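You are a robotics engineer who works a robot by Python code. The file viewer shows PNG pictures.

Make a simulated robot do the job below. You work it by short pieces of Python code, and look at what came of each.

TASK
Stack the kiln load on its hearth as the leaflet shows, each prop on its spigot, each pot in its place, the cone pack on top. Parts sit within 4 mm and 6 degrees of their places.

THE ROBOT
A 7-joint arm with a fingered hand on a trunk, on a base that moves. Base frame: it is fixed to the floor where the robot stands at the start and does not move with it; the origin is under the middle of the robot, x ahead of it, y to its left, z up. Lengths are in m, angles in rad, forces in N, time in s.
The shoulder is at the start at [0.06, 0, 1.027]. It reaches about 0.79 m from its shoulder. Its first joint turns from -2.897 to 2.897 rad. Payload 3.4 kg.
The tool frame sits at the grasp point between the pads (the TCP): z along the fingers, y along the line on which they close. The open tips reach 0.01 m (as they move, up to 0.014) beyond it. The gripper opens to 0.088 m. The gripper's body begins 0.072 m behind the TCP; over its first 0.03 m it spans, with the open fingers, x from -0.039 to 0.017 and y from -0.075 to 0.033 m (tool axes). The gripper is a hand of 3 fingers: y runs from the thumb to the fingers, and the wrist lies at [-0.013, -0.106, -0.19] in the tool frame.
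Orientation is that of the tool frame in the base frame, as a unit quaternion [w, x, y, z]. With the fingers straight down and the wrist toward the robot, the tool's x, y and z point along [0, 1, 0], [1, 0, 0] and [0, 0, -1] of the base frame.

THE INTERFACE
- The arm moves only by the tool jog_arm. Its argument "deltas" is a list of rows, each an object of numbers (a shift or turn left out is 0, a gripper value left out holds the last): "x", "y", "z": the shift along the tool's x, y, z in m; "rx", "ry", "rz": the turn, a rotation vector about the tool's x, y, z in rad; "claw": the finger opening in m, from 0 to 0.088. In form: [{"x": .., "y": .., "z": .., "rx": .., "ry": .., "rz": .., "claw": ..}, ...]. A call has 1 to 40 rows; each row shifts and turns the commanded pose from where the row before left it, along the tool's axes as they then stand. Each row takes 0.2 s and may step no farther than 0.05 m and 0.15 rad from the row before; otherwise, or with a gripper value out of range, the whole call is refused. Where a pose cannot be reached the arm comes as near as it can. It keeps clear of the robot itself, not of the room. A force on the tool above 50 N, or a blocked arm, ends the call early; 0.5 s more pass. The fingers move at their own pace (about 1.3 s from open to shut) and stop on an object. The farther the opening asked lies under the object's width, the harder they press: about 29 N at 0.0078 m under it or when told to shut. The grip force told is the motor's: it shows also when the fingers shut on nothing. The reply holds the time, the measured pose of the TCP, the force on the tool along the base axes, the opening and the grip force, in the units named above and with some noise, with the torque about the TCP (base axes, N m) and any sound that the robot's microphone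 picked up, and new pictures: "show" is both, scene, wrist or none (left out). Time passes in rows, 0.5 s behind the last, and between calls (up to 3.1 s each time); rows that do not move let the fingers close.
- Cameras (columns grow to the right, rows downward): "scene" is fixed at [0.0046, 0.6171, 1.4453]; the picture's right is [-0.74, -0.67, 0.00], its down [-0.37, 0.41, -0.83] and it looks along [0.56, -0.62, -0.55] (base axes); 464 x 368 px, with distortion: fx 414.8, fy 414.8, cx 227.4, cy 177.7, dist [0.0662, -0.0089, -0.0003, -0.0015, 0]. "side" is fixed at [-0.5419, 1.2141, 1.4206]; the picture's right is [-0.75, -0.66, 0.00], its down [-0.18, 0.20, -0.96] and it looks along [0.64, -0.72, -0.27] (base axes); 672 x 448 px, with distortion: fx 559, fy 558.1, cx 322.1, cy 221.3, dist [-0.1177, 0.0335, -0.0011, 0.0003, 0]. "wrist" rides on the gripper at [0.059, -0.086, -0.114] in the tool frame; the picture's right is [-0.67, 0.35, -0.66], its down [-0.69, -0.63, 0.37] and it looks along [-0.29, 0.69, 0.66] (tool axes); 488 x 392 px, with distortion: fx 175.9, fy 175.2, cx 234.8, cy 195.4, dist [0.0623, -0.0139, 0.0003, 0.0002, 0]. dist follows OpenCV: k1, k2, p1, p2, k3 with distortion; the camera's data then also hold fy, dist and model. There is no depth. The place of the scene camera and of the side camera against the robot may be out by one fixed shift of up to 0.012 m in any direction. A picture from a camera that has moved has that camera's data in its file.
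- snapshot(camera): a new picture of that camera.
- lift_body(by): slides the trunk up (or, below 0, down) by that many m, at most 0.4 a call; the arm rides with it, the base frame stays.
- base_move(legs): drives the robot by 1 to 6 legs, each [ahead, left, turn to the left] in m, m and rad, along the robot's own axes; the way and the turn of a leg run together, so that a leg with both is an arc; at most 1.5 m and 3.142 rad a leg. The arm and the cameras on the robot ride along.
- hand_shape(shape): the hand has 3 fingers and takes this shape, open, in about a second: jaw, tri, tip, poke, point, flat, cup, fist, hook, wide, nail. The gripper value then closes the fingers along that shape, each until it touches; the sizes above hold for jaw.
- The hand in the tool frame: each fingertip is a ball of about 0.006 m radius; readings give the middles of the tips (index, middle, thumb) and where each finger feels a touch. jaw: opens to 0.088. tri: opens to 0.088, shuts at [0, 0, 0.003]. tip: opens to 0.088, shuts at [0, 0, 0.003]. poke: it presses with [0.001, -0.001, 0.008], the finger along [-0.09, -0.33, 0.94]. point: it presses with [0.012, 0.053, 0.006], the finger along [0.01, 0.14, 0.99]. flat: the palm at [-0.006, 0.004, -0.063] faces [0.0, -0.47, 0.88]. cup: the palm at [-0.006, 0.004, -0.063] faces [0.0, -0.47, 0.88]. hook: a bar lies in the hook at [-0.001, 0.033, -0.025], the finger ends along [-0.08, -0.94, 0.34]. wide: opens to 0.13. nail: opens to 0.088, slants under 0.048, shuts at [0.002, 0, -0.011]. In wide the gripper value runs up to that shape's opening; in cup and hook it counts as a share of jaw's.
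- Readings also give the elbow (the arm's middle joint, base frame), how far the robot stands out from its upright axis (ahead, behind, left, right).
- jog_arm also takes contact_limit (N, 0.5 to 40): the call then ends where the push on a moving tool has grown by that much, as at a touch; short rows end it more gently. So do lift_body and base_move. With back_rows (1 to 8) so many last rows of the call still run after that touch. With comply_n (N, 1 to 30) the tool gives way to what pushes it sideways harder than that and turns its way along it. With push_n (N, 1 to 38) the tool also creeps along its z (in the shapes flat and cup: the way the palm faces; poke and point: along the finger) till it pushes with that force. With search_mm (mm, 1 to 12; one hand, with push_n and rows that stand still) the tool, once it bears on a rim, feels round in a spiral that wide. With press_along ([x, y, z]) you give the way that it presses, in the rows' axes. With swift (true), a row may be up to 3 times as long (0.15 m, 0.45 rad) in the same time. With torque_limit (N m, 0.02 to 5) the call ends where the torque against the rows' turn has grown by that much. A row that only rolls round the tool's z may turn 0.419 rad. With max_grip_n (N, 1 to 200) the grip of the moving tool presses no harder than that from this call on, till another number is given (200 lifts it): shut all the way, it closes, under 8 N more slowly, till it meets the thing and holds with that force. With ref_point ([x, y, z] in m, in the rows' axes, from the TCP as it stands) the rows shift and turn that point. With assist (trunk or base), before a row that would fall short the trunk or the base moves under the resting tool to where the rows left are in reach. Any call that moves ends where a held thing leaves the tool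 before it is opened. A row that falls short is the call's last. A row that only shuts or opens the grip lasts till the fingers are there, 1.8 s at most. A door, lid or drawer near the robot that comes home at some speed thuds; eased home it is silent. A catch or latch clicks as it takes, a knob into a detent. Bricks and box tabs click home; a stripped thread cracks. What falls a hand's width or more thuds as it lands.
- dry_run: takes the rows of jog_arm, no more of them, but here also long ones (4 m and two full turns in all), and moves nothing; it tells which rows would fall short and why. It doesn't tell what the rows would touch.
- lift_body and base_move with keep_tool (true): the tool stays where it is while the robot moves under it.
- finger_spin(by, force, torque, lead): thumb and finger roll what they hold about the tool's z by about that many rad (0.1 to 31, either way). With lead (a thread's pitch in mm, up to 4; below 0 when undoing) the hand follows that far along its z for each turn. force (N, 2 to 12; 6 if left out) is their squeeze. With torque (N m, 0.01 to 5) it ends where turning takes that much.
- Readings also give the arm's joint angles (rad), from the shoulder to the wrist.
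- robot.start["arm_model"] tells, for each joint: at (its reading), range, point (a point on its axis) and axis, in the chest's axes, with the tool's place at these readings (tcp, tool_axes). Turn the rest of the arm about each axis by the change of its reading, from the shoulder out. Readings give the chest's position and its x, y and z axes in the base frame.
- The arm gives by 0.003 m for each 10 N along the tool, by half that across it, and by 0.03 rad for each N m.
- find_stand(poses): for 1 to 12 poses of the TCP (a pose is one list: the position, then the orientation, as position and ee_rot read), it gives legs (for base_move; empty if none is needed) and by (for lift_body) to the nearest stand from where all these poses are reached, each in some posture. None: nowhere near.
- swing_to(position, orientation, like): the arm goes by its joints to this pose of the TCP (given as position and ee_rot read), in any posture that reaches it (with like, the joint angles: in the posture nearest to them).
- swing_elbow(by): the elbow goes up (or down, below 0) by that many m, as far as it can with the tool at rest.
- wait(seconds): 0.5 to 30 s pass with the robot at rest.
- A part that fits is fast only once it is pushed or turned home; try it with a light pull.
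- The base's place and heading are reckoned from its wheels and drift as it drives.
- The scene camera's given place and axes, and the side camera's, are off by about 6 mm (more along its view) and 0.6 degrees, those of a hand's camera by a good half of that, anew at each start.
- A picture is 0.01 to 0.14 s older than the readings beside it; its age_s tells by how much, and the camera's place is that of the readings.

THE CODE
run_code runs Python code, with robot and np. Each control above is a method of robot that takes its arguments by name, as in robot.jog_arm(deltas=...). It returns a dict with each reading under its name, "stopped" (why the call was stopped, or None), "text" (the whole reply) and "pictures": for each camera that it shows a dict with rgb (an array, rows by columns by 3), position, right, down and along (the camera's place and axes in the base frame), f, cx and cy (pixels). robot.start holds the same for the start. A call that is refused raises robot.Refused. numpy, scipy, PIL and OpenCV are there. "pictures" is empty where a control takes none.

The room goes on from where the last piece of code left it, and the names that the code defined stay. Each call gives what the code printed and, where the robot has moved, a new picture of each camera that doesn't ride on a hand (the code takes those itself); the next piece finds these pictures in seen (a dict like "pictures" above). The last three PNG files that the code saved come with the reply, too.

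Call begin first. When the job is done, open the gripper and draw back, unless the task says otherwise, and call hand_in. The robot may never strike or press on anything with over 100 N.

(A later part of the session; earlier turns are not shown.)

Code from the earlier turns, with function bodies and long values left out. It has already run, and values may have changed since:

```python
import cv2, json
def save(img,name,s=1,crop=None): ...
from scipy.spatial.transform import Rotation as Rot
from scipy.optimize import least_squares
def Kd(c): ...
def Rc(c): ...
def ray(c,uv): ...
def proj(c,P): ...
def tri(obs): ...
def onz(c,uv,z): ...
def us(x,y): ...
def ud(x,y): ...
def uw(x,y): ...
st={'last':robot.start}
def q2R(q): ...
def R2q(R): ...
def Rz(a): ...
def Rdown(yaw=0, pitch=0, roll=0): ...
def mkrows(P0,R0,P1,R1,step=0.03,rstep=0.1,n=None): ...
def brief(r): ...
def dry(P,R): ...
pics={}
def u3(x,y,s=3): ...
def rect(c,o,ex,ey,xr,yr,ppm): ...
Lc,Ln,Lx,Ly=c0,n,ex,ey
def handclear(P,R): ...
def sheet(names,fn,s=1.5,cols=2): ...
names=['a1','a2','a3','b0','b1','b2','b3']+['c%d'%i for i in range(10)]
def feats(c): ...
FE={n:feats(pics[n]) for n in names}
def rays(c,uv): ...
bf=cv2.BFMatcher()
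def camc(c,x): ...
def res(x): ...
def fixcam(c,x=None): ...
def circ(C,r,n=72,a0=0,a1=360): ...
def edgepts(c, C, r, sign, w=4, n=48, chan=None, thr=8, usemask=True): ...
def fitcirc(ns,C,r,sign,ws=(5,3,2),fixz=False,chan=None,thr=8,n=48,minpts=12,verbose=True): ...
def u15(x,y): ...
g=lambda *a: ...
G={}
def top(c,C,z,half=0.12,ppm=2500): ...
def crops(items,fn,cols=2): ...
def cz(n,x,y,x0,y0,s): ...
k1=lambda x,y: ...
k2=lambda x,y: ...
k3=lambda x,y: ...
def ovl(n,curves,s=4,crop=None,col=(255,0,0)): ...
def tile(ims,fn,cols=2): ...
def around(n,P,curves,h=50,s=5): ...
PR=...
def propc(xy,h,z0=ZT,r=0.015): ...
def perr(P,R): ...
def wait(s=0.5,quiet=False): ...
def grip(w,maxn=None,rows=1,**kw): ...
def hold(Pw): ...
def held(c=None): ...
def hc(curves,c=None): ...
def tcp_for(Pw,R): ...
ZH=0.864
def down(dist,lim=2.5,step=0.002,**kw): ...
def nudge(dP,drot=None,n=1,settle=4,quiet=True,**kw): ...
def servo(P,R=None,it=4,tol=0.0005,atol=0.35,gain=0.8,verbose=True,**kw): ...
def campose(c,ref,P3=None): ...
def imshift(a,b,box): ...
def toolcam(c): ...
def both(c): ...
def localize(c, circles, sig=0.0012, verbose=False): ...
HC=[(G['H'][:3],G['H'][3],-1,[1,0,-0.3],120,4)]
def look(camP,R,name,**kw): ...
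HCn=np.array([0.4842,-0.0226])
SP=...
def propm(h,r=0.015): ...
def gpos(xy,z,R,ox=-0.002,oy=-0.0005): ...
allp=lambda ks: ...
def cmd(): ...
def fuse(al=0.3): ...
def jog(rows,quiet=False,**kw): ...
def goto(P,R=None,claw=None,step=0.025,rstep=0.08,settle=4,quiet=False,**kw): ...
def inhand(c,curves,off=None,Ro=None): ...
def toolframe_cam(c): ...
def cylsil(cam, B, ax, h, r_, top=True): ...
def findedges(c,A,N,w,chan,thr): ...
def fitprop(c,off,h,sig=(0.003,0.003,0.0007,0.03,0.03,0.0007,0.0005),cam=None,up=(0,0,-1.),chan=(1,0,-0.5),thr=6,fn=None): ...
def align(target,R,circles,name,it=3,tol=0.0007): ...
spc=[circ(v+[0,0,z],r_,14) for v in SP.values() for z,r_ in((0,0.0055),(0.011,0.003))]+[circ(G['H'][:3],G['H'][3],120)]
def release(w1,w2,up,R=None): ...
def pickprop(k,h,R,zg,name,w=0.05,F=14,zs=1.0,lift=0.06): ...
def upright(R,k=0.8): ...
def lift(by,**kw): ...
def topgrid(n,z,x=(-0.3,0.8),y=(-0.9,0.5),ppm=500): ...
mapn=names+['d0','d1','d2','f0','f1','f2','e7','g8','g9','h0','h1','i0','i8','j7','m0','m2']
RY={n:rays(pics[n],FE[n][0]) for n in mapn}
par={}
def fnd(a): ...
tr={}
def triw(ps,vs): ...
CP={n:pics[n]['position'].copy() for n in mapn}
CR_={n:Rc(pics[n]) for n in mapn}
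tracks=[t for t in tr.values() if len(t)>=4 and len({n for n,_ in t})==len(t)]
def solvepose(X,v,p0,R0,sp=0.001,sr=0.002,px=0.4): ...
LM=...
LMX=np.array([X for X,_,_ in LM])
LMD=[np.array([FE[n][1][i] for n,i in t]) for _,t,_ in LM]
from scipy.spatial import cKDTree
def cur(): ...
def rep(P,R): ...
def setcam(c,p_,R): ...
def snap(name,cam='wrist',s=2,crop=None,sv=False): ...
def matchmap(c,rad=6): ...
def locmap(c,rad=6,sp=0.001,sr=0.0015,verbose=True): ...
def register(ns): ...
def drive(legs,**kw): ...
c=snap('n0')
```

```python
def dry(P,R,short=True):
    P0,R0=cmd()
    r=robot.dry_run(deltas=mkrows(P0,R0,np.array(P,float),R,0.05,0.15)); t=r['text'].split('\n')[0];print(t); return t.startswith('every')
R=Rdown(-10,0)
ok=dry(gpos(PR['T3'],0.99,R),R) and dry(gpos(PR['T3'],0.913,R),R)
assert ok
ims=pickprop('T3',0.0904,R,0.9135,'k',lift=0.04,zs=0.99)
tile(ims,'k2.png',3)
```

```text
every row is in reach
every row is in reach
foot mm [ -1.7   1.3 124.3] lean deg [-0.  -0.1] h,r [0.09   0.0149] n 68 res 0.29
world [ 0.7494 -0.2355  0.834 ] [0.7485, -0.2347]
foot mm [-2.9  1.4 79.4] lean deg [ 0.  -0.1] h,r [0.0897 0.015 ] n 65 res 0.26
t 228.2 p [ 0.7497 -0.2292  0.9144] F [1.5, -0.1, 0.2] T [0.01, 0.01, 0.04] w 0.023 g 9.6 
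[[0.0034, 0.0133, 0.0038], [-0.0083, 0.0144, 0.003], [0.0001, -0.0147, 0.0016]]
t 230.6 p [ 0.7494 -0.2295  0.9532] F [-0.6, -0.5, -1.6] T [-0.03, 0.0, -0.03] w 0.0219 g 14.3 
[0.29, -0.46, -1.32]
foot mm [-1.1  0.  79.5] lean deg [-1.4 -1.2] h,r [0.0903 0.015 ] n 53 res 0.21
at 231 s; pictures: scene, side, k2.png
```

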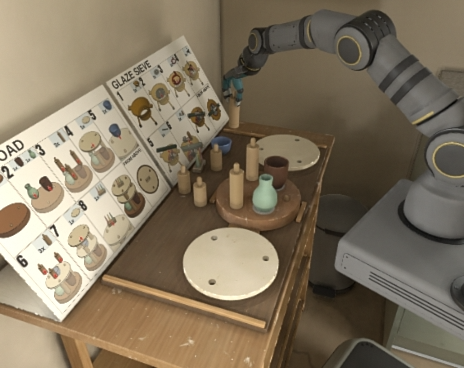

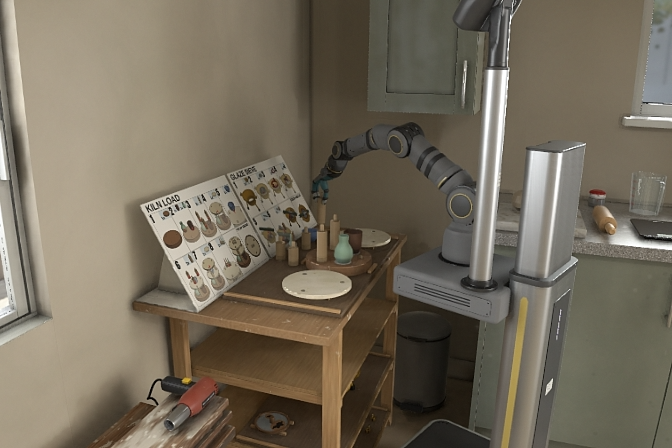

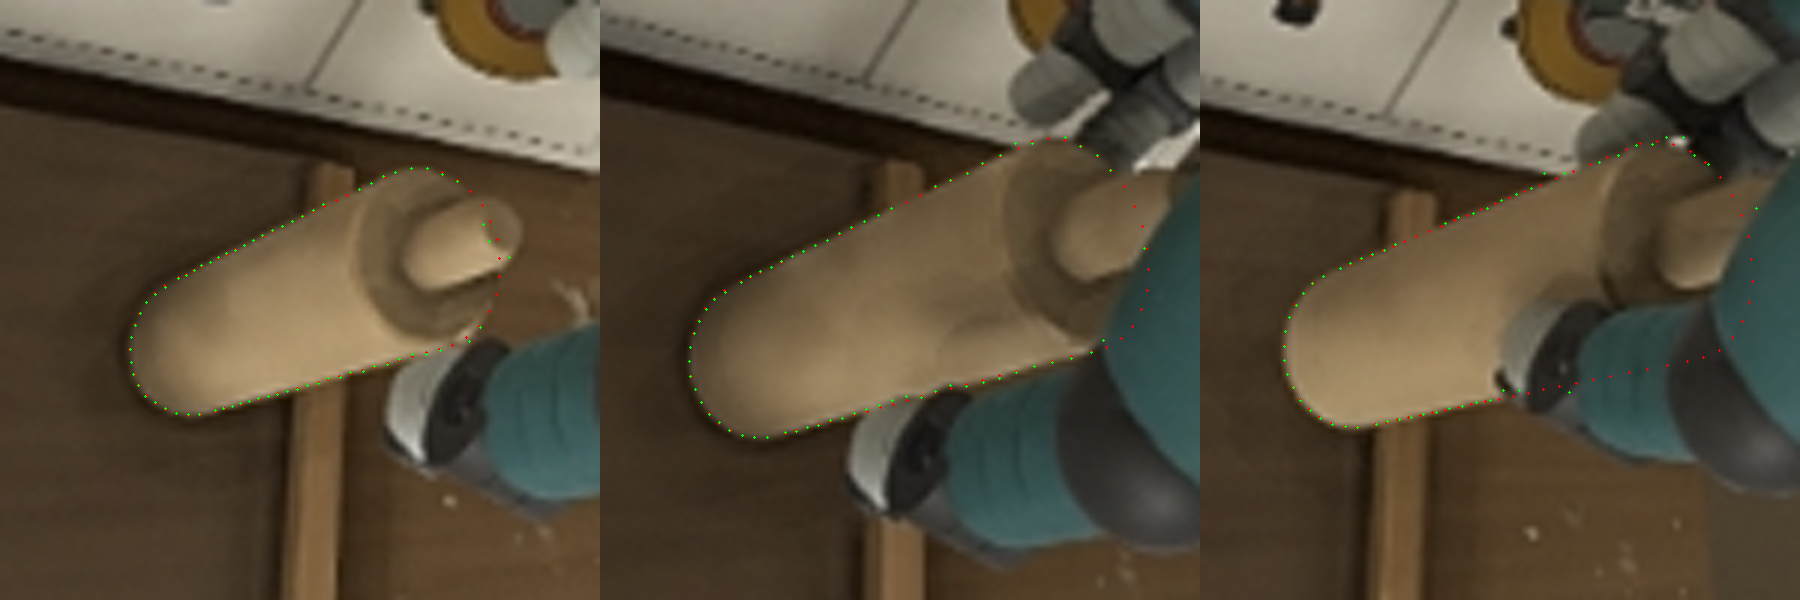

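```python
goto([0.70,-0.23,1.0],R,step=0.015,quiet=True)
goto([0.52,-0.20,1.04],Rdown(0,0),step=0.02,quiet=True)
lift(-0.09,keep_tool=True)
R=upright(Rdown(20,0),0.7)
ok=dry(tcp_for(SP['N']+[0,0,0.095],R),R) and dry(tcp_for(SP['N'],R),R)
print(st['last']['text'])
```

```text
t 237.8 p [ 0.5194 -0.198   1.0419] F [1.1, -0.2, -2.3] T [-0.01, 0.05, -0.01] w 0.0222 g 14.4 
every row is in reach
every row is in reach
t: 237.8
position: [0.5194, -0.198, 1.0419]
ee_rot: [0.001, 0.705, 0.71, 0.001]
wrist_force: [1.1, -0.2, -2.3]
wrist_torque: [-0.01, 0.05, -0.01]
gripper_width: 0.0222
grasp_force: 14.4
shape: jaw
fingertips: [[0.0066, 0.0151, 0.0028], [-0.0089, 0.0169, 0.0027], [0.0012, -0.0187, 0.0021]]
touch: [[0.0038, 0.0122, 0.0022], [-0.0075, 0.014, 0.0031], [0.0006, -0.0155, 0.0019]]
joint angles: [-0.133, -0.216, -0.326, 1.918, 0.084, 0.794, -0.253]
elbow: [0.1067, -0.1551, 1.239]
trunk travel left (down, up): [-0.45, 0.14]
robot x, y, heading: [0.0689, -0.1427, 0.002]
stands out: [0.499, 0.272, 0.279, 0.279]
chest position: [0.069, -0.1417, 0.979]
chest axes: [[1.0, 0.0026, 0.0005], [-0.0026, 1.0, -0.0004], [-0.0005, 0.0004, 1.0]]
at 238 s; pictures: scene, side
```

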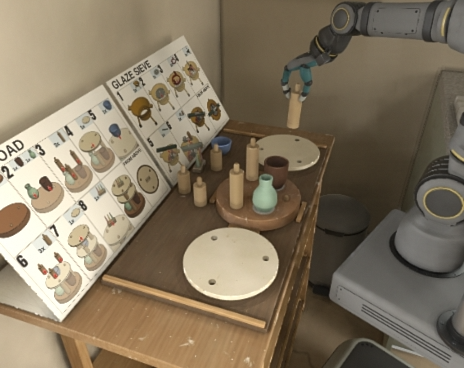

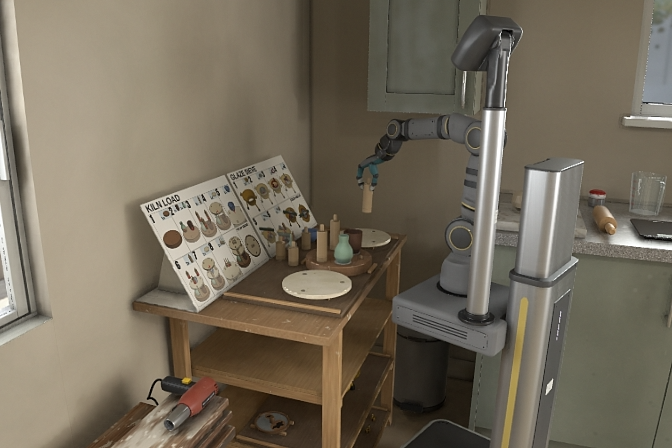

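```python
goto(tcp_for(SP['N']+[0,0,0.095],R),R,step=0.018,quiet=True)
goto(tcp_for(SP['N']+[0,0,0.04],R),R,step=0.01,contact_limit=3)
c=snap('k3');locmap(c);x,im=fitprop(c,st['off'],0.0904);st['off']=x[:3].copy()
im0=ovl(c,spc+inhand(c,propm(0.09)),6,(150,185,250,285))
goto(tcp_for(SP['N']+[0,0,0.019],R),R,step=0.008,contact_limit=3,quiet=True)
def align(target,R,name,it=3,tol=0.0008,circles=None):
    for i in range(it+1):
        c=snap(name);y=locmap(c,verbose=False)
        if circles is not None:
            p1=c['position'].copy();c2=dict(c);c2.pop('p0');localize(c2,circles,sig=0.0008);c['position']=c2['position'];print('   rim shift',np.round((c['position']-p1)*1000,1),end='')
        p_,R_=toolcam(c);foot=p_+R_@st['off'];e=np.array(target)-foot
        print('  foot err by picture',np.round(e*1000,1),' by readings',np.round((target-held()[0])*1000,1))
        if np.abs(e[:2]).max()<tol or i==it: return e
        nudge([e[0]*.85,e[1]*.85,0])
align(SP['N']+[0,0,0.019],R,'k4',circles=HC)
tile([im,im0,ovl('k4',spc+inhand(pics['k4'],propm(0.09)),6,(150,185,250,285))],'k2.png',3)
```

```text
t 244.0 p [ 0.422  -0.0435  0.9819] F [0.0, -0.8, -1.1] T [0.02, -0.01, -0.01] w 0.0221 g 13.5 
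   err mm [-1.1  0.5  1.6] deg [-0.05  0.07  0.06]
locmap n 392 res 0.24 d mm [-0.6 -0.1 -1.7] deg [-0.1   0.06 -0.01]
foot mm [-1.7  0.2 79.6] lean deg [-1.3 -1.5] h,r [0.0903 0.015 ] n 58 res 0.16
   rim shift [0.5 0.1 0.3]  foot err by picture [ 0.8  1.9 -0.5]  by readings [ 0.6  1.4 -0.7]
   rim shift [ 0.6 -0.1  0.1]  foot err by picture [-0.5 -0.4 -0.3]  by readings [-0.   0.3 -0.8]
at 247 s; pictures: scene, side, k2.png
```

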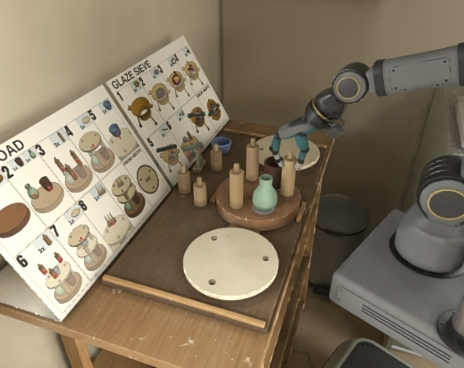

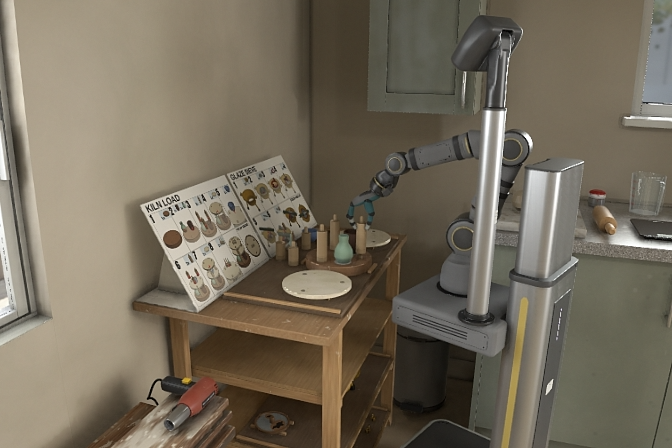

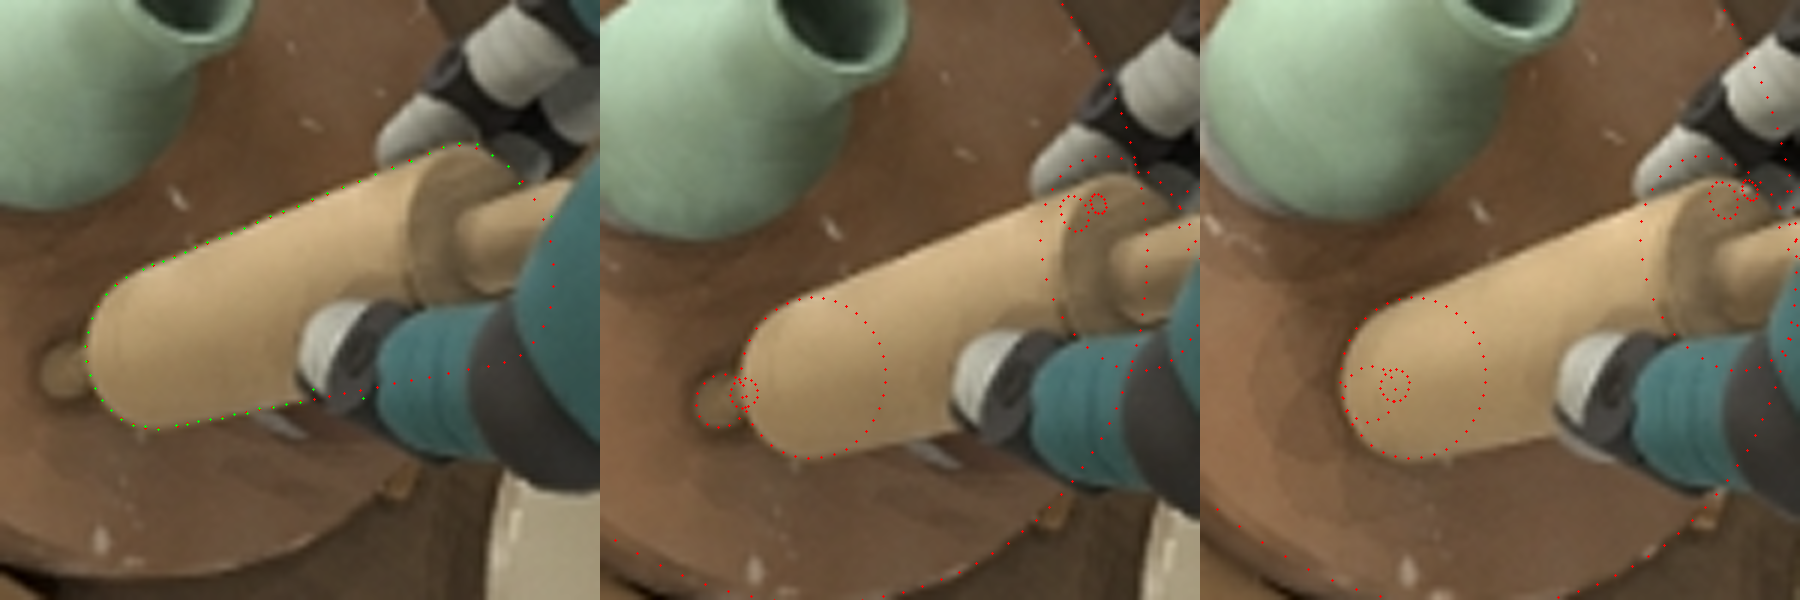

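```python
r=down(0.023,lim=4,step=0.002);r=wait();print('foot',held()[0],r['mean force'])
c=snap('k5');locmap(c);p_,R_=toolcam(c);ft=p_+R_@st['off'];print('foot by pic',ft)
assert abs(ft[2]-ZH)<0.0025
release(0.038,0.048,0.07,R)
c=snap('k6');locmap(c)
xw,imw=fitprop(c,SP['N'],0.0904,cam=c,up=(0,0,1.),sig=(0.002,0.002,0.0005,0.003,0.003,0.002,0.0005))
goto([0.46,-0.10,1.04],Rdown(0,-15));c=snap('k7');locmap(c)
tp_=sum([[cu+v for cu in propm(0.0905)] for v in SP.values()],[])
tile([ovl('k6',tp_,4,(70,120,310,330)),ovl('k7',tp_,4,(20,70,260,280))],'k2.png',2)
```

```text
t 250.2 p [ 0.4202 -0.0409  0.943 ] F [0.8, -0.1, 0.1] T [0.0, 0.02, 0.02] w 0.0235 g 13.5 STOP:stopped in row 13: the force on the tool changed by as much as was asked; the commanded pose now lies on the row's line, as far along as the tool got
t 250.7 p [ 0.4202 -0.0409  0.943 ] F [0.4, 0.7, 0.7] T [0.01, -0.01, 0.03] w 0.0234 g 14.5 
foot [ 0.4208 -0.0462  0.8635] [-0.22, 0.39, 0.42]
locmap n 409 res 0.25 d mm [-0.7  1.4 -0.8] deg [-0.03  0.05  0.09]
foot by pic [ 0.4209 -0.0473  0.8635]
locmap n 396 res 0.22 d mm [-0.1 -0.5  0.6] deg [ 0.    0.   -0.02]
foot mm [421.6 -48.7 864. ] lean deg [-0.1 -0. ] h,r [0.0896 0.0151] n 73 res 0.24
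t 257.3 p [ 0.4585 -0.0985  1.0404] F [-1.0, 0.1, 0.2] T [-0.03, 0.0, -0.04] w 0.0476 g 0.1 
   err mm [ 1.3  0.8 -0.4] deg [ 0.17 -0.13  0.23]
locmap n 302 res 0.2 d mm [-0.9 -0.9  0.5] deg [-0.  0. -0.]
at 257 s; pictures: scene, side, k2.png
```

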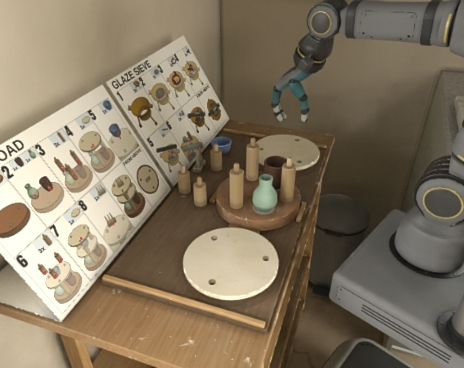

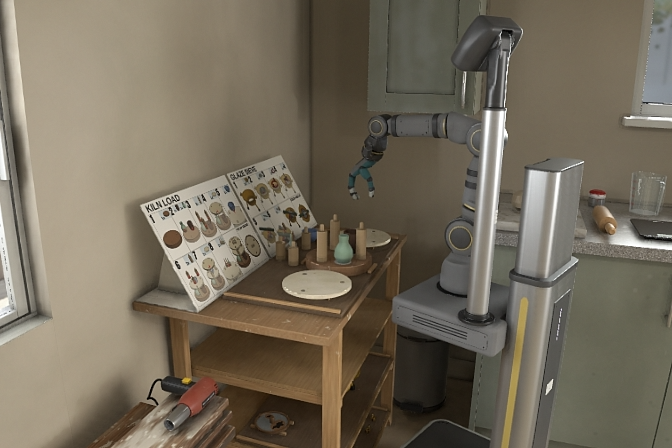

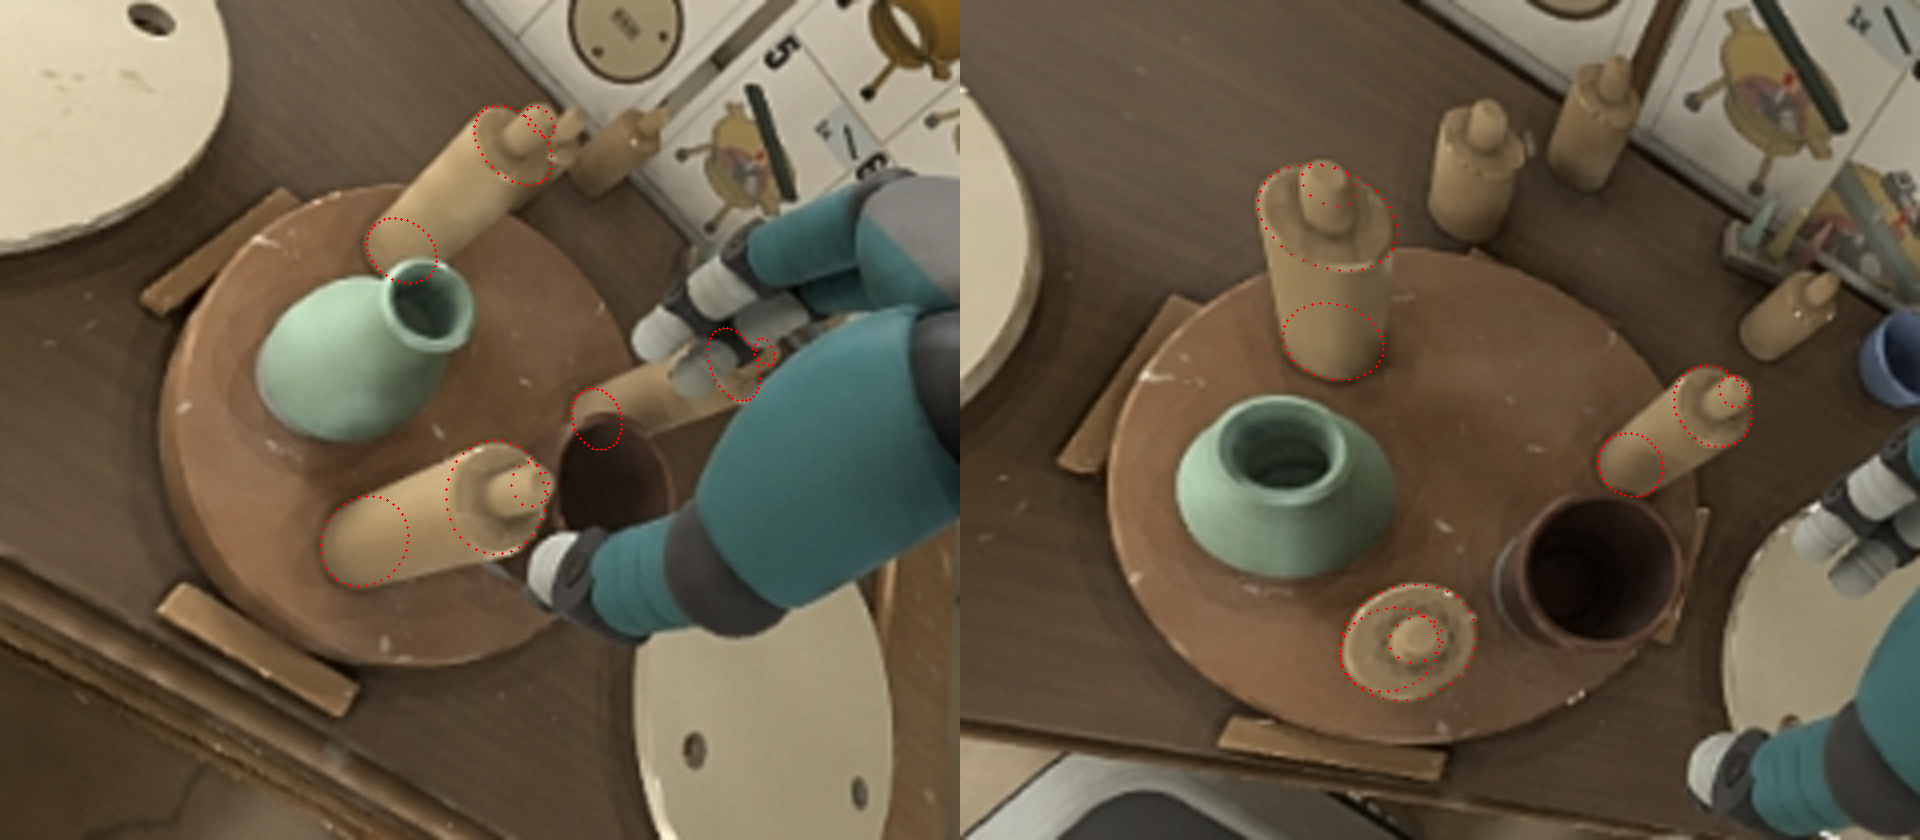

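```python
for n in ['e6','e7','g7','g8','g9','h0','h1']:
    c=pics[n];c['position']=c['p0'].copy();locmap(c,verbose=False)
vs=['g7','g8','g9','h0','h1','k6','k7','n0']
fitcirc(vs,[0.441,0.0098,0.942],0.0107,1,ws=(2,1.5),thr=3,n=24)
fitcirc(['e6','e7','h0','h1','k7','n0'],[0.4755,-0.0765,0.927],0.025,1,ws=(2,1.5),thr=3)
AM=robot.start['arm_model'];q0=np.array(AM['at']);AX=np.array(AM['axis']);AX/=np.linalg.norm(AX,axis=1)[:,None];PT=np.array(AM['point']);RG=np.array(AM['range'])
def fk(q):
    R=np.eye(3);t=np.zeros(3);pts=[]
    for i in range(7):
        pts.append(R@PT[i]+t);Ri=Rot.from_rotvec(AX[i]*(q[i]-q0[i])).as_matrix();t=R@(PT[i]-Ri@PT[i])+t;R=R@Ri
    return R@np.array(AM['tcp'])+t,R@np.array(AM['tool_axes']).T,np.array(pts)
r=st['last'];print(fk(r['joint angles'])[0]+r['chest position'],r['position'])
def ik(P,R,chest,hd,qs,wq=0.002):
    Rb=Rz(hd);P=Rb.T@(np.array(P)-chest);R=Rb.T@R;mid=RG.mean(1);hw=(RG[:,1]-RG[:,0])/2
    def f(q):
        p_,r_,_=fk(q);return np.r_[p_-P,0.2*Rot.from_matrix(r_@R.T).as_rotvec(),wq*((q-mid)/hw)**3]
    o=least_squares(f,np.clip(qs,RG[:,0]+1e-3,RG[:,1]-1e-3),bounds=(RG[:,0],RG[:,1]),max_nfev=80);return o.x,np.linalg.norm(o.fun[:6])
def Rside(hd,pitch=0,roll=0):
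    # fingers point along heading hd, thumb on top; pitch>0 points them down
    return Rz(hd)@Rot.from_euler('y',pitch,degrees=True).as_matrix()@Rot.from_euler('x',roll,degrees=True).as_matrix()@np.array([[0,-1,0],[0,0,-1],[1,0,0.]]).T
print(Rside(0),np.linalg.det(Rside(0)))
rng=np.random.default_rng(0)
def sols(P,R,chest,hd=0,n=14):
    out=[]
    for i in range(n):
        q,e=ik(P,R,np.array(chest),hd,RG[:,0]+rng.random(7)*(RG[:,1]-RG[:,0]))
        if e<0.002 and not any(np.abs(q-a).max()<0.4 for a in out): out.append(q)
    for q in out: print('   ',q.round(2),'margin %.2f'%np.minimum(q-RG[:,0],RG[:,1]-q).min(),'elbow',(Rz(hd)@fk(q)[2][3]+chest).round(2))
    return out
for ch in ([-0.08,-0.2,0.98],[-0.03,-0.14,0.95]):
    print(ch)
    for P,R_ in (([0.489,-0.2586,0.859],Rside(21.8,5)),([0.4566,-0.087,0.958],Rside(66.8,-5))):
        print('  ',P);sols(P,R_,ch)
tile([topgrid('m0',0.0,(-0.9,0.3),(-0.9,0.5)),topgrid('m1',0.0,(-0.9,0.3),(-0.9,0.5))],'s2.png')
```

```text
[0.441  0.0092 0.94   0.0106] med res mm 0.28 [('g7', 24), ('g8', 24), ('h0', 24), ('h1', 24), ('k6', 24), ('k7', 24), ('n0', 24)]
[ 0.4756 -0.0776  0.9281  0.0251] med res mm 0.30 [('e6', 34), ('e7', 47), ('h0', 34), ('h1', 48), ('k7', 48), ('n0', 48)]
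[ 0.4605 -0.1005  1.0403] [0.4585, -0.0985, 1.0404]
[[ 0.  0.  1.]
 [-1.  0.  0.]
 [ 0. -1.  0.]] 1.0
[-0.08, -0.2, 0.98]
   [0.489, -0.2586, 0.859]
    [0.83 0.48 0.56 2.06 1.48 0.31 0.98] margin 0.51 elbow [ 0.09 -0.3   1.2 ]
    [ 1.42  1.09  1.34  2.06 -1.51  0.34 -2.78] margin 0.23 elbow [ 0.05 -0.43  1.09]
    [ 2.41 -0.96  1.88  2.06 -1.1  -1.18 -1.92] margin 0.45 elbow [ 0.17 -0.08  1.12]
    [ 0.87  0.49  0.6   2.06 -1.68 -0.29 -2.16] margin 0.50 elbow [ 0.09 -0.3   1.2 ]
    [-0.38  0.56 -0.79  2.06 -1.33 -0.81 -2.09] margin 0.50 elbow [ 0.14 -0.16  1.19]
    [ 0.38  0.42  0.06  2.06 -1.52 -0.49 -2.17] margin 0.50 elbow [ 0.11 -0.25  1.2 ]
    [ 1.41  1.06  1.32  2.06  1.65 -0.32  0.36] margin 0.51 elbow [ 0.05 -0.42  1.1 ]
   [0.4566, -0.087, 0.958]
    [0.83 0.49 0.79 1.87 0.91 0.84 1.22] margin 0.70 elbow [ 0.1  -0.29  1.2 ]
    [ 2.36 -0.73  1.95  1.87  1.71  1.56  1.02] margin 0.45 elbow [ 0.13 -0.09  1.17]
    [-2.12 -0.62 -2.09  1.87 -2.47 -0.74 -1.78] margin 0.40 elbow [ 0.09 -0.33  1.18]
    [ 2.35 -0.76  1.92  1.87 -1.41 -1.58 -2.12] margin 0.42 elbow [ 0.13 -0.09  1.16]
    [ 1.2   1.52  1.74  1.87  2.23 -0.84 -0.67] margin 0.54 elbow [ 0.11 -0.43  1.  ]
    [ 0.    0.37 -0.19  1.87 -1.86 -1.11 -2.09] margin 0.70 elbow [ 0.11 -0.21  1.21]
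[-0.03, -0.14, 0.95]
   [0.489, -0.2586, 0.859]
    [-1.66 -0.49 -2.1   2.14 -2.27 -0.34 -1.77] margin 0.42 elbow [ 0.07 -0.28  1.17]
    [-1.53 -0.63 -1.94  2.14  0.41  0.25  1.75] margin 0.42 elbow [ 0.06 -0.31  1.15]
    [-0.56  0.7  -1.26  2.14 -1.36 -1.18 -2.06] margin 0.42 elbow [ 0.2  -0.08  1.14]
    [-0.17  0.37 -0.78  2.14  1.57  0.86  1.04] margin 0.42 elbow [ 0.15 -0.14  1.18]
    [ 1.76  1.26  1.55  2.14  1.86 -0.55 -0.04] margin 0.42 elbow [ 0.02 -0.39  1.03]
    [1.24 0.37 0.75 2.14 1.15 0.46 1.18] margin 0.42 elbow [ 0.09 -0.24  1.18]
    [ 0.38  0.28 -0.17  2.14  1.43  0.69  1.06] margin 0.42 elbow [ 0.13 -0.18  1.19]
   [0.4566, -0.087, 0.958]
    [ 0.    0.21 -0.38  1.99  1.18  1.28  1.02] margin 0.58 elbow [ 0.12 -0.15  1.2 ]
    [1.17 0.3  0.91 1.99 0.92 1.06 1.16] margin 0.58 elbow [ 0.09 -0.22  1.19]
    [1.53 0.77 1.48 1.99 0.3  0.81 1.59] margin 0.58 elbow [ 0.07 -0.32  1.13]
    [-1.63 -1.29 -1.41  1.99  2.65 -0.86 -0.95] margin 0.18 elbow [ 0.08 -0.39  1.03]
at 257 s; pictures: s2.png
```

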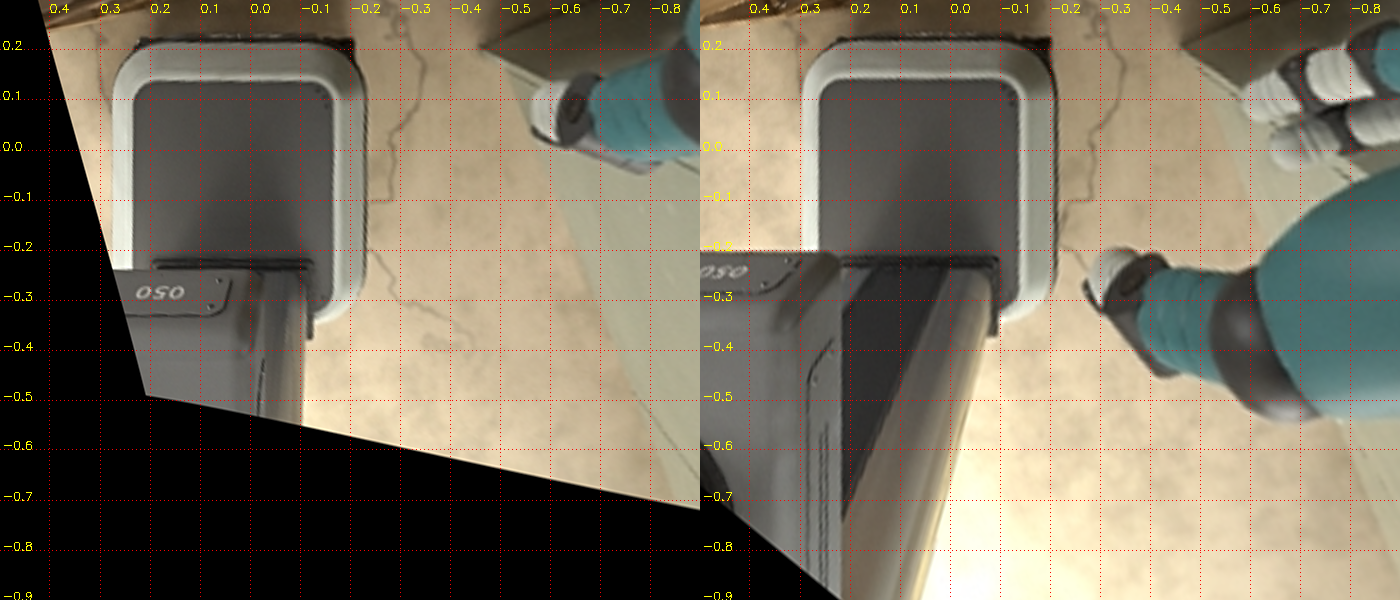

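```python
hs=['a1','c3','c4','c5','c6','c8','c9']
for n in hs:
    c=pics[n];c['position']=c['p0'].copy();locmap(c,verbose=False)
for k in('pL','pR'): fitcirc(hs,G[k][:3],0.025,-1,ws=(2,2),chan=[0,0.3,0.7])
fitcirc(hs+['k7','h1','e7','n0'],G['H'][:3],0.099,-1,ws=(2,2),n=120,chan=[1,0,-0.3],thr=4)
goto([0.48,-0.16,1.12],Rdown(0,0),quiet=True)
drive([[-0.13,-0.01,0]],contact_limit=10);wait();st['C']=cur()
snap('o0')
def swing(P,R,like=None):
    p_,q_=rep(P,R);kw={} if like is None else dict(like=[float(v) for v in like])
    r=robot.swing_to(position=p_,orientation=q_,**kw);st['last']=r;wait(quiet=True);st['C']=cur();st['R']=R;brief(r);print(st['last']['joint angles'],st['last']['elbow']);return r
ch=np.array(st['last']['chest position']);print(ch)
P=[0.40,-0.18,1.10];R=Rside(15,10)
q,e=ik(P,R,ch,0,np.array([0.38,0.28,-0.17,2.14,1.43,0.69,1.06]));print(q,e)
swing(P,R,q)
snap('o1');sheet(['o0','o1'],'s1.png')
```

```text
[0.4422 0.0108 0.8628 0.0251] med res mm 0.14 [('a1', 48), ('c3', 21), ('c4', 48), ('c5', 48), ('c6', 37), ('c8', 43), ('c9', 48)]
[ 0.4767 -0.0761  0.863   0.0251] med res mm 0.13 [('a1', 48), ('c3', 48), ('c4', 48), ('c5', 48), ('c6', 12), ('c8', 48), ('c9', 35)]
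[ 0.4843 -0.0226  0.8606  0.1   ] med res mm 0.30 [('a1', 120), ('c3', 79), ('c4', 119), ('c5', 120), ('c6', 65), ('c8', 69), ('c9', 73), ('k7', 107), ('h1', 118), ('e7', 119), ('n0', 97)]
t 262.5 p [ 0.3484 -0.1656  1.1228] F [-1.0, 0.0, 0.6] T [0.0, -0.03, -0.01] w 0.0476 g 0.1 
[-0.0624, -0.1533, 0.002]
t 263.1 p [ 0.3483 -0.1656  1.1229] F [0.2, 0.5, -0.2] T [0.02, 0.0, 0.03] w 0.0476 g 0.1 
[-0.063  -0.1504  0.9791]
[ 1.161  -0.5403  0.6348  2.0614  0.9422  1.0847  2.096 ] 5.5964793045363675e-06
t 265.6 p [ 0.3993 -0.1784  1.1005] F [-0.2, -0.8, -1.4] T [-0.01, 0.0, 0.03] w 0.0476 g 0.1 
[1.108, -0.517, 0.604, 2.061, 0.913, 1.058, 2.112] [-0.0287, -0.0461, 1.2228]
at 266 s; pictures: scene, side, s1.png
```

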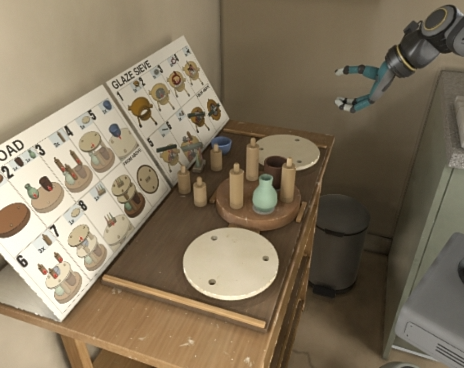

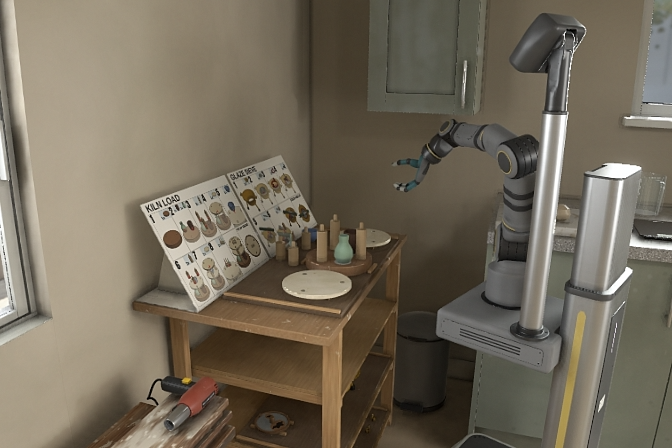

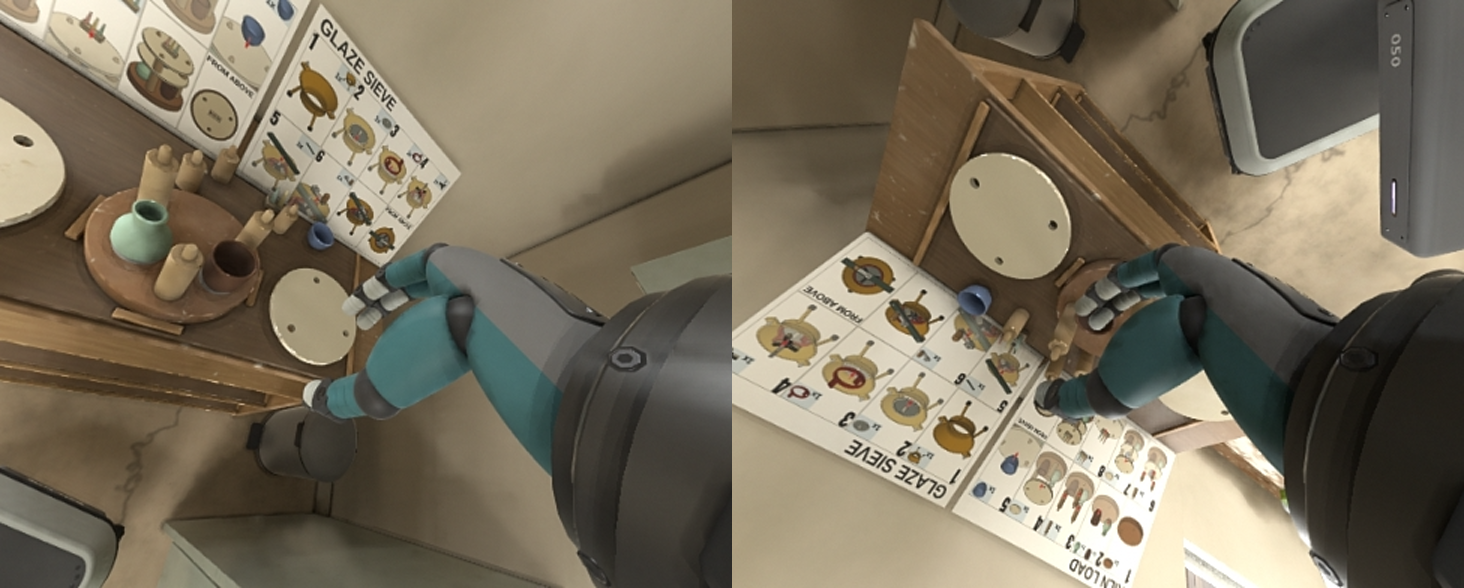

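```python
goto([0.36,-0.05,1.10],Rside(35,0));snap('o2')
register(['o0','o1','o2'])
ims=[]
def handview(cam,h=45,s=8):
    c=snap('hv',cam);P,R=cur()
    gr=[P+R@np.array([0,y,z]) for y in np.arange(-0.06,0.061,0.02) for z in np.arange(-0.12,0.021,0.02)]
    tips=[P+R@np.array(t) for t in st['last']['fingertips']]
    u=proj(c,P+R@np.array([0,0,-0.05]))[0].round().astype(int)
    im=ovl(c,[np.array(gr)],s,(u[0]-h,u[1]-h,u[0]+h,u[1]+h))
    for a in proj(c,np.array(tips)): cv2.circle(im,tuple(int(v) for v in (a-u+h+.5)*s),3,(0,255,0),-1)
    return im
for w in (0.03,0.008):
    r=grip(w);print(r['fingertips']);ims+=[handview('scene'),handview('side',30,12)]
tile(ims,'k2.png',2)
```

```text
t 268.8 p [ 0.359  -0.048   1.1008] F [-0.4, -0.1, -0.3] T [-0.01, -0.02, -0.01] w 0.0476 g 0.1 
   err mm [ 0.7  0.  -0.8] deg [ 0.03 -0.11  0.  ]
register: shift mm [-2.1 -3.8] deg -0.11 [368, 267, 184] per-picture mm [[-0.1, 0.2, 0.3], [0.2, 0.3, -0.9], [-0.2, -0.5, -0.3]]
t 270.2 p [ 0.359  -0.0481  1.1008] F [-0.8, -1.0, -0.2] T [-0.02, 0.0, 0.01] w 0.0313 g 0.0 
[[0.0053, 0.0203, 0.0029], [-0.009, 0.0206, 0.0032], [-0.0005, -0.0218, 0.002]]
t 272.1 p [ 0.359  -0.0481  1.1008] F [-0.6, -0.5, -0.4] T [-0.01, 0.03, 0.03] w 0.0088 g 0.1 
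[[0.0052, 0.0088, 0.0019], [-0.0086, 0.0098, 0.0026], [-0.0002, -0.0102, 0.0021]]
at 272 s; pictures: scene, side, k2.png
```

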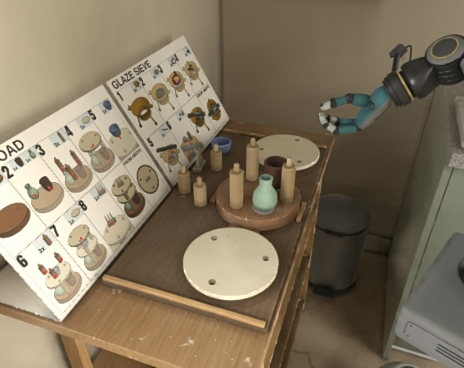

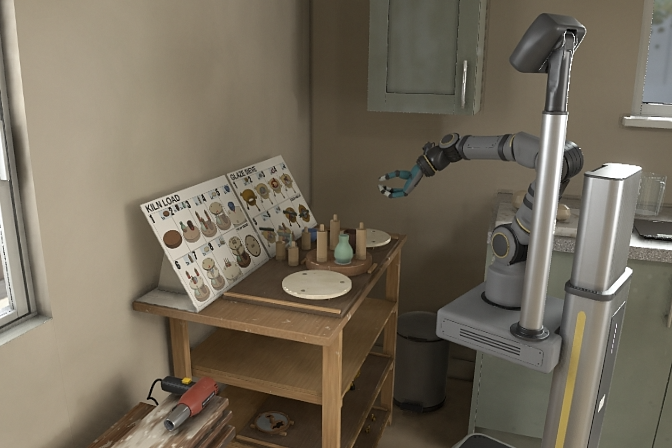

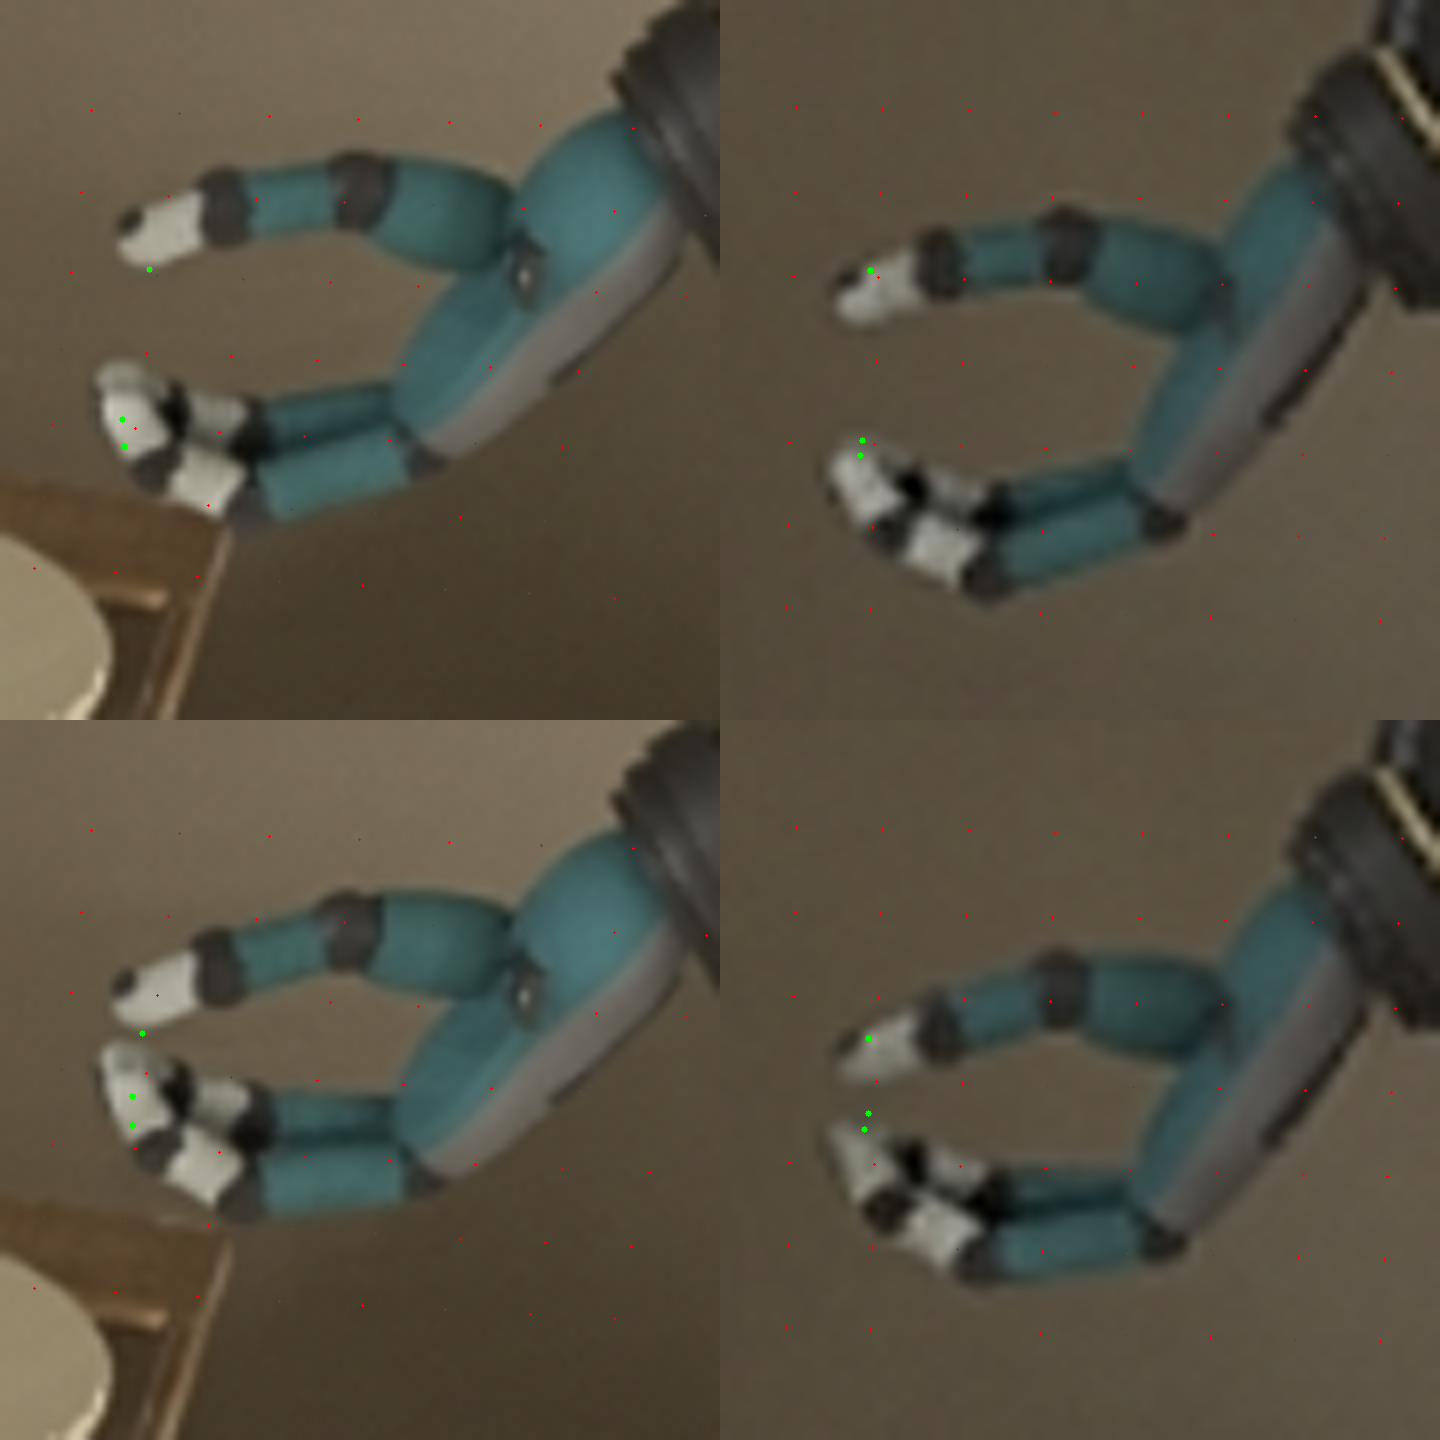

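```python
U=np.array([np.cos(np.radians(21.8)),np.sin(np.radians(21.8)),0]);Vv=np.array([-U[1],U[0],0]);ZZ=np.array([0,0,1.])
def uvz(u,v,z): return u*U+v*Vv+z*ZZ
def touv(P): return np.array([P[0]*U[0]+P[1]*U[1],P[0]*Vv[0]+P[1]*Vv[1]])
print('hearth',touv(HCn),'L',touv(G['L']),'R',touv(G['R']),'shoulder',touv([0,-0.15]),'platform corners',touv([0.11,0.05]),touv([0.11,-0.275]),'cabinet',touv([0.2,-0.46]))
def tabletop(n,z,ur=(0.25,0.65),vr=(-0.62,0.2),ppm=1800):
    im=np.ascontiguousarray(rect(pics[n],np.array([0,0,z]),-Vv,-U,(-vr[1],-vr[0]),(-ur[1],-ur[0]),ppm))
    for a in np.arange(np.ceil(ur[0]*20),ur[1]*20)/20:
        j=int((ur[1]-a)*ppm);im[j:j+1,::6]=(255,0,0);cv2.putText(im,'%.2f'%a,(2,j),0,0.45,(255,255,0),1)
    for a in np.arange(np.ceil(vr[0]*20),vr[1]*20)/20:
        j=int((vr[1]-a)*ppm);im[::6,j:j+1]=(255,0,0);cv2.putText(im,'%.2f'%a,(j,12),0,0.45,(255,255,0),1)
    return im
for n in('m0','m1','m2'): locmap(pics[n])
tile([tabletop('m2',0.833,(0.25,0.55)),tabletop('m0',0.833,(0.25,0.55)),tabletop('o1',0.833,(0.25,0.55))],'s2.png',1)
R=Rside(21.8,0)
dry(uvz(0.26,-0.36,0.95),R);dry(uvz(0.26,-0.36,0.78),R)
```

```text
hearth [ 0.4412 -0.2008] L [0.4295 0.0208] R [ 0.4283 -0.4238] shoulder [-0.0557 -0.1393] platform corners [0.1207 0.0056] [ 0.     -0.2962] cabinet [ 0.0149 -0.5014]
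locmap n 31 res 0.31 d mm [ 0.   0.2 -0.1] deg [0.01 0.   0.04]
few matches
locmap n 281 res 0.21 d mm [-0.5 -0.   1. ] deg [ 0.01 -0.04 -0.04]
every row is in reach
would fall short: row 4, 5, 6 (row 4: joint 4 at its end (1 is at the shoulder); short by 0.043 m and 0.035 rad; another posture of the arm reaches the last pose; with assist the robot looks for a place from which the rows are in reach)
at 272 s; pictures: scene, side, s2.png
```

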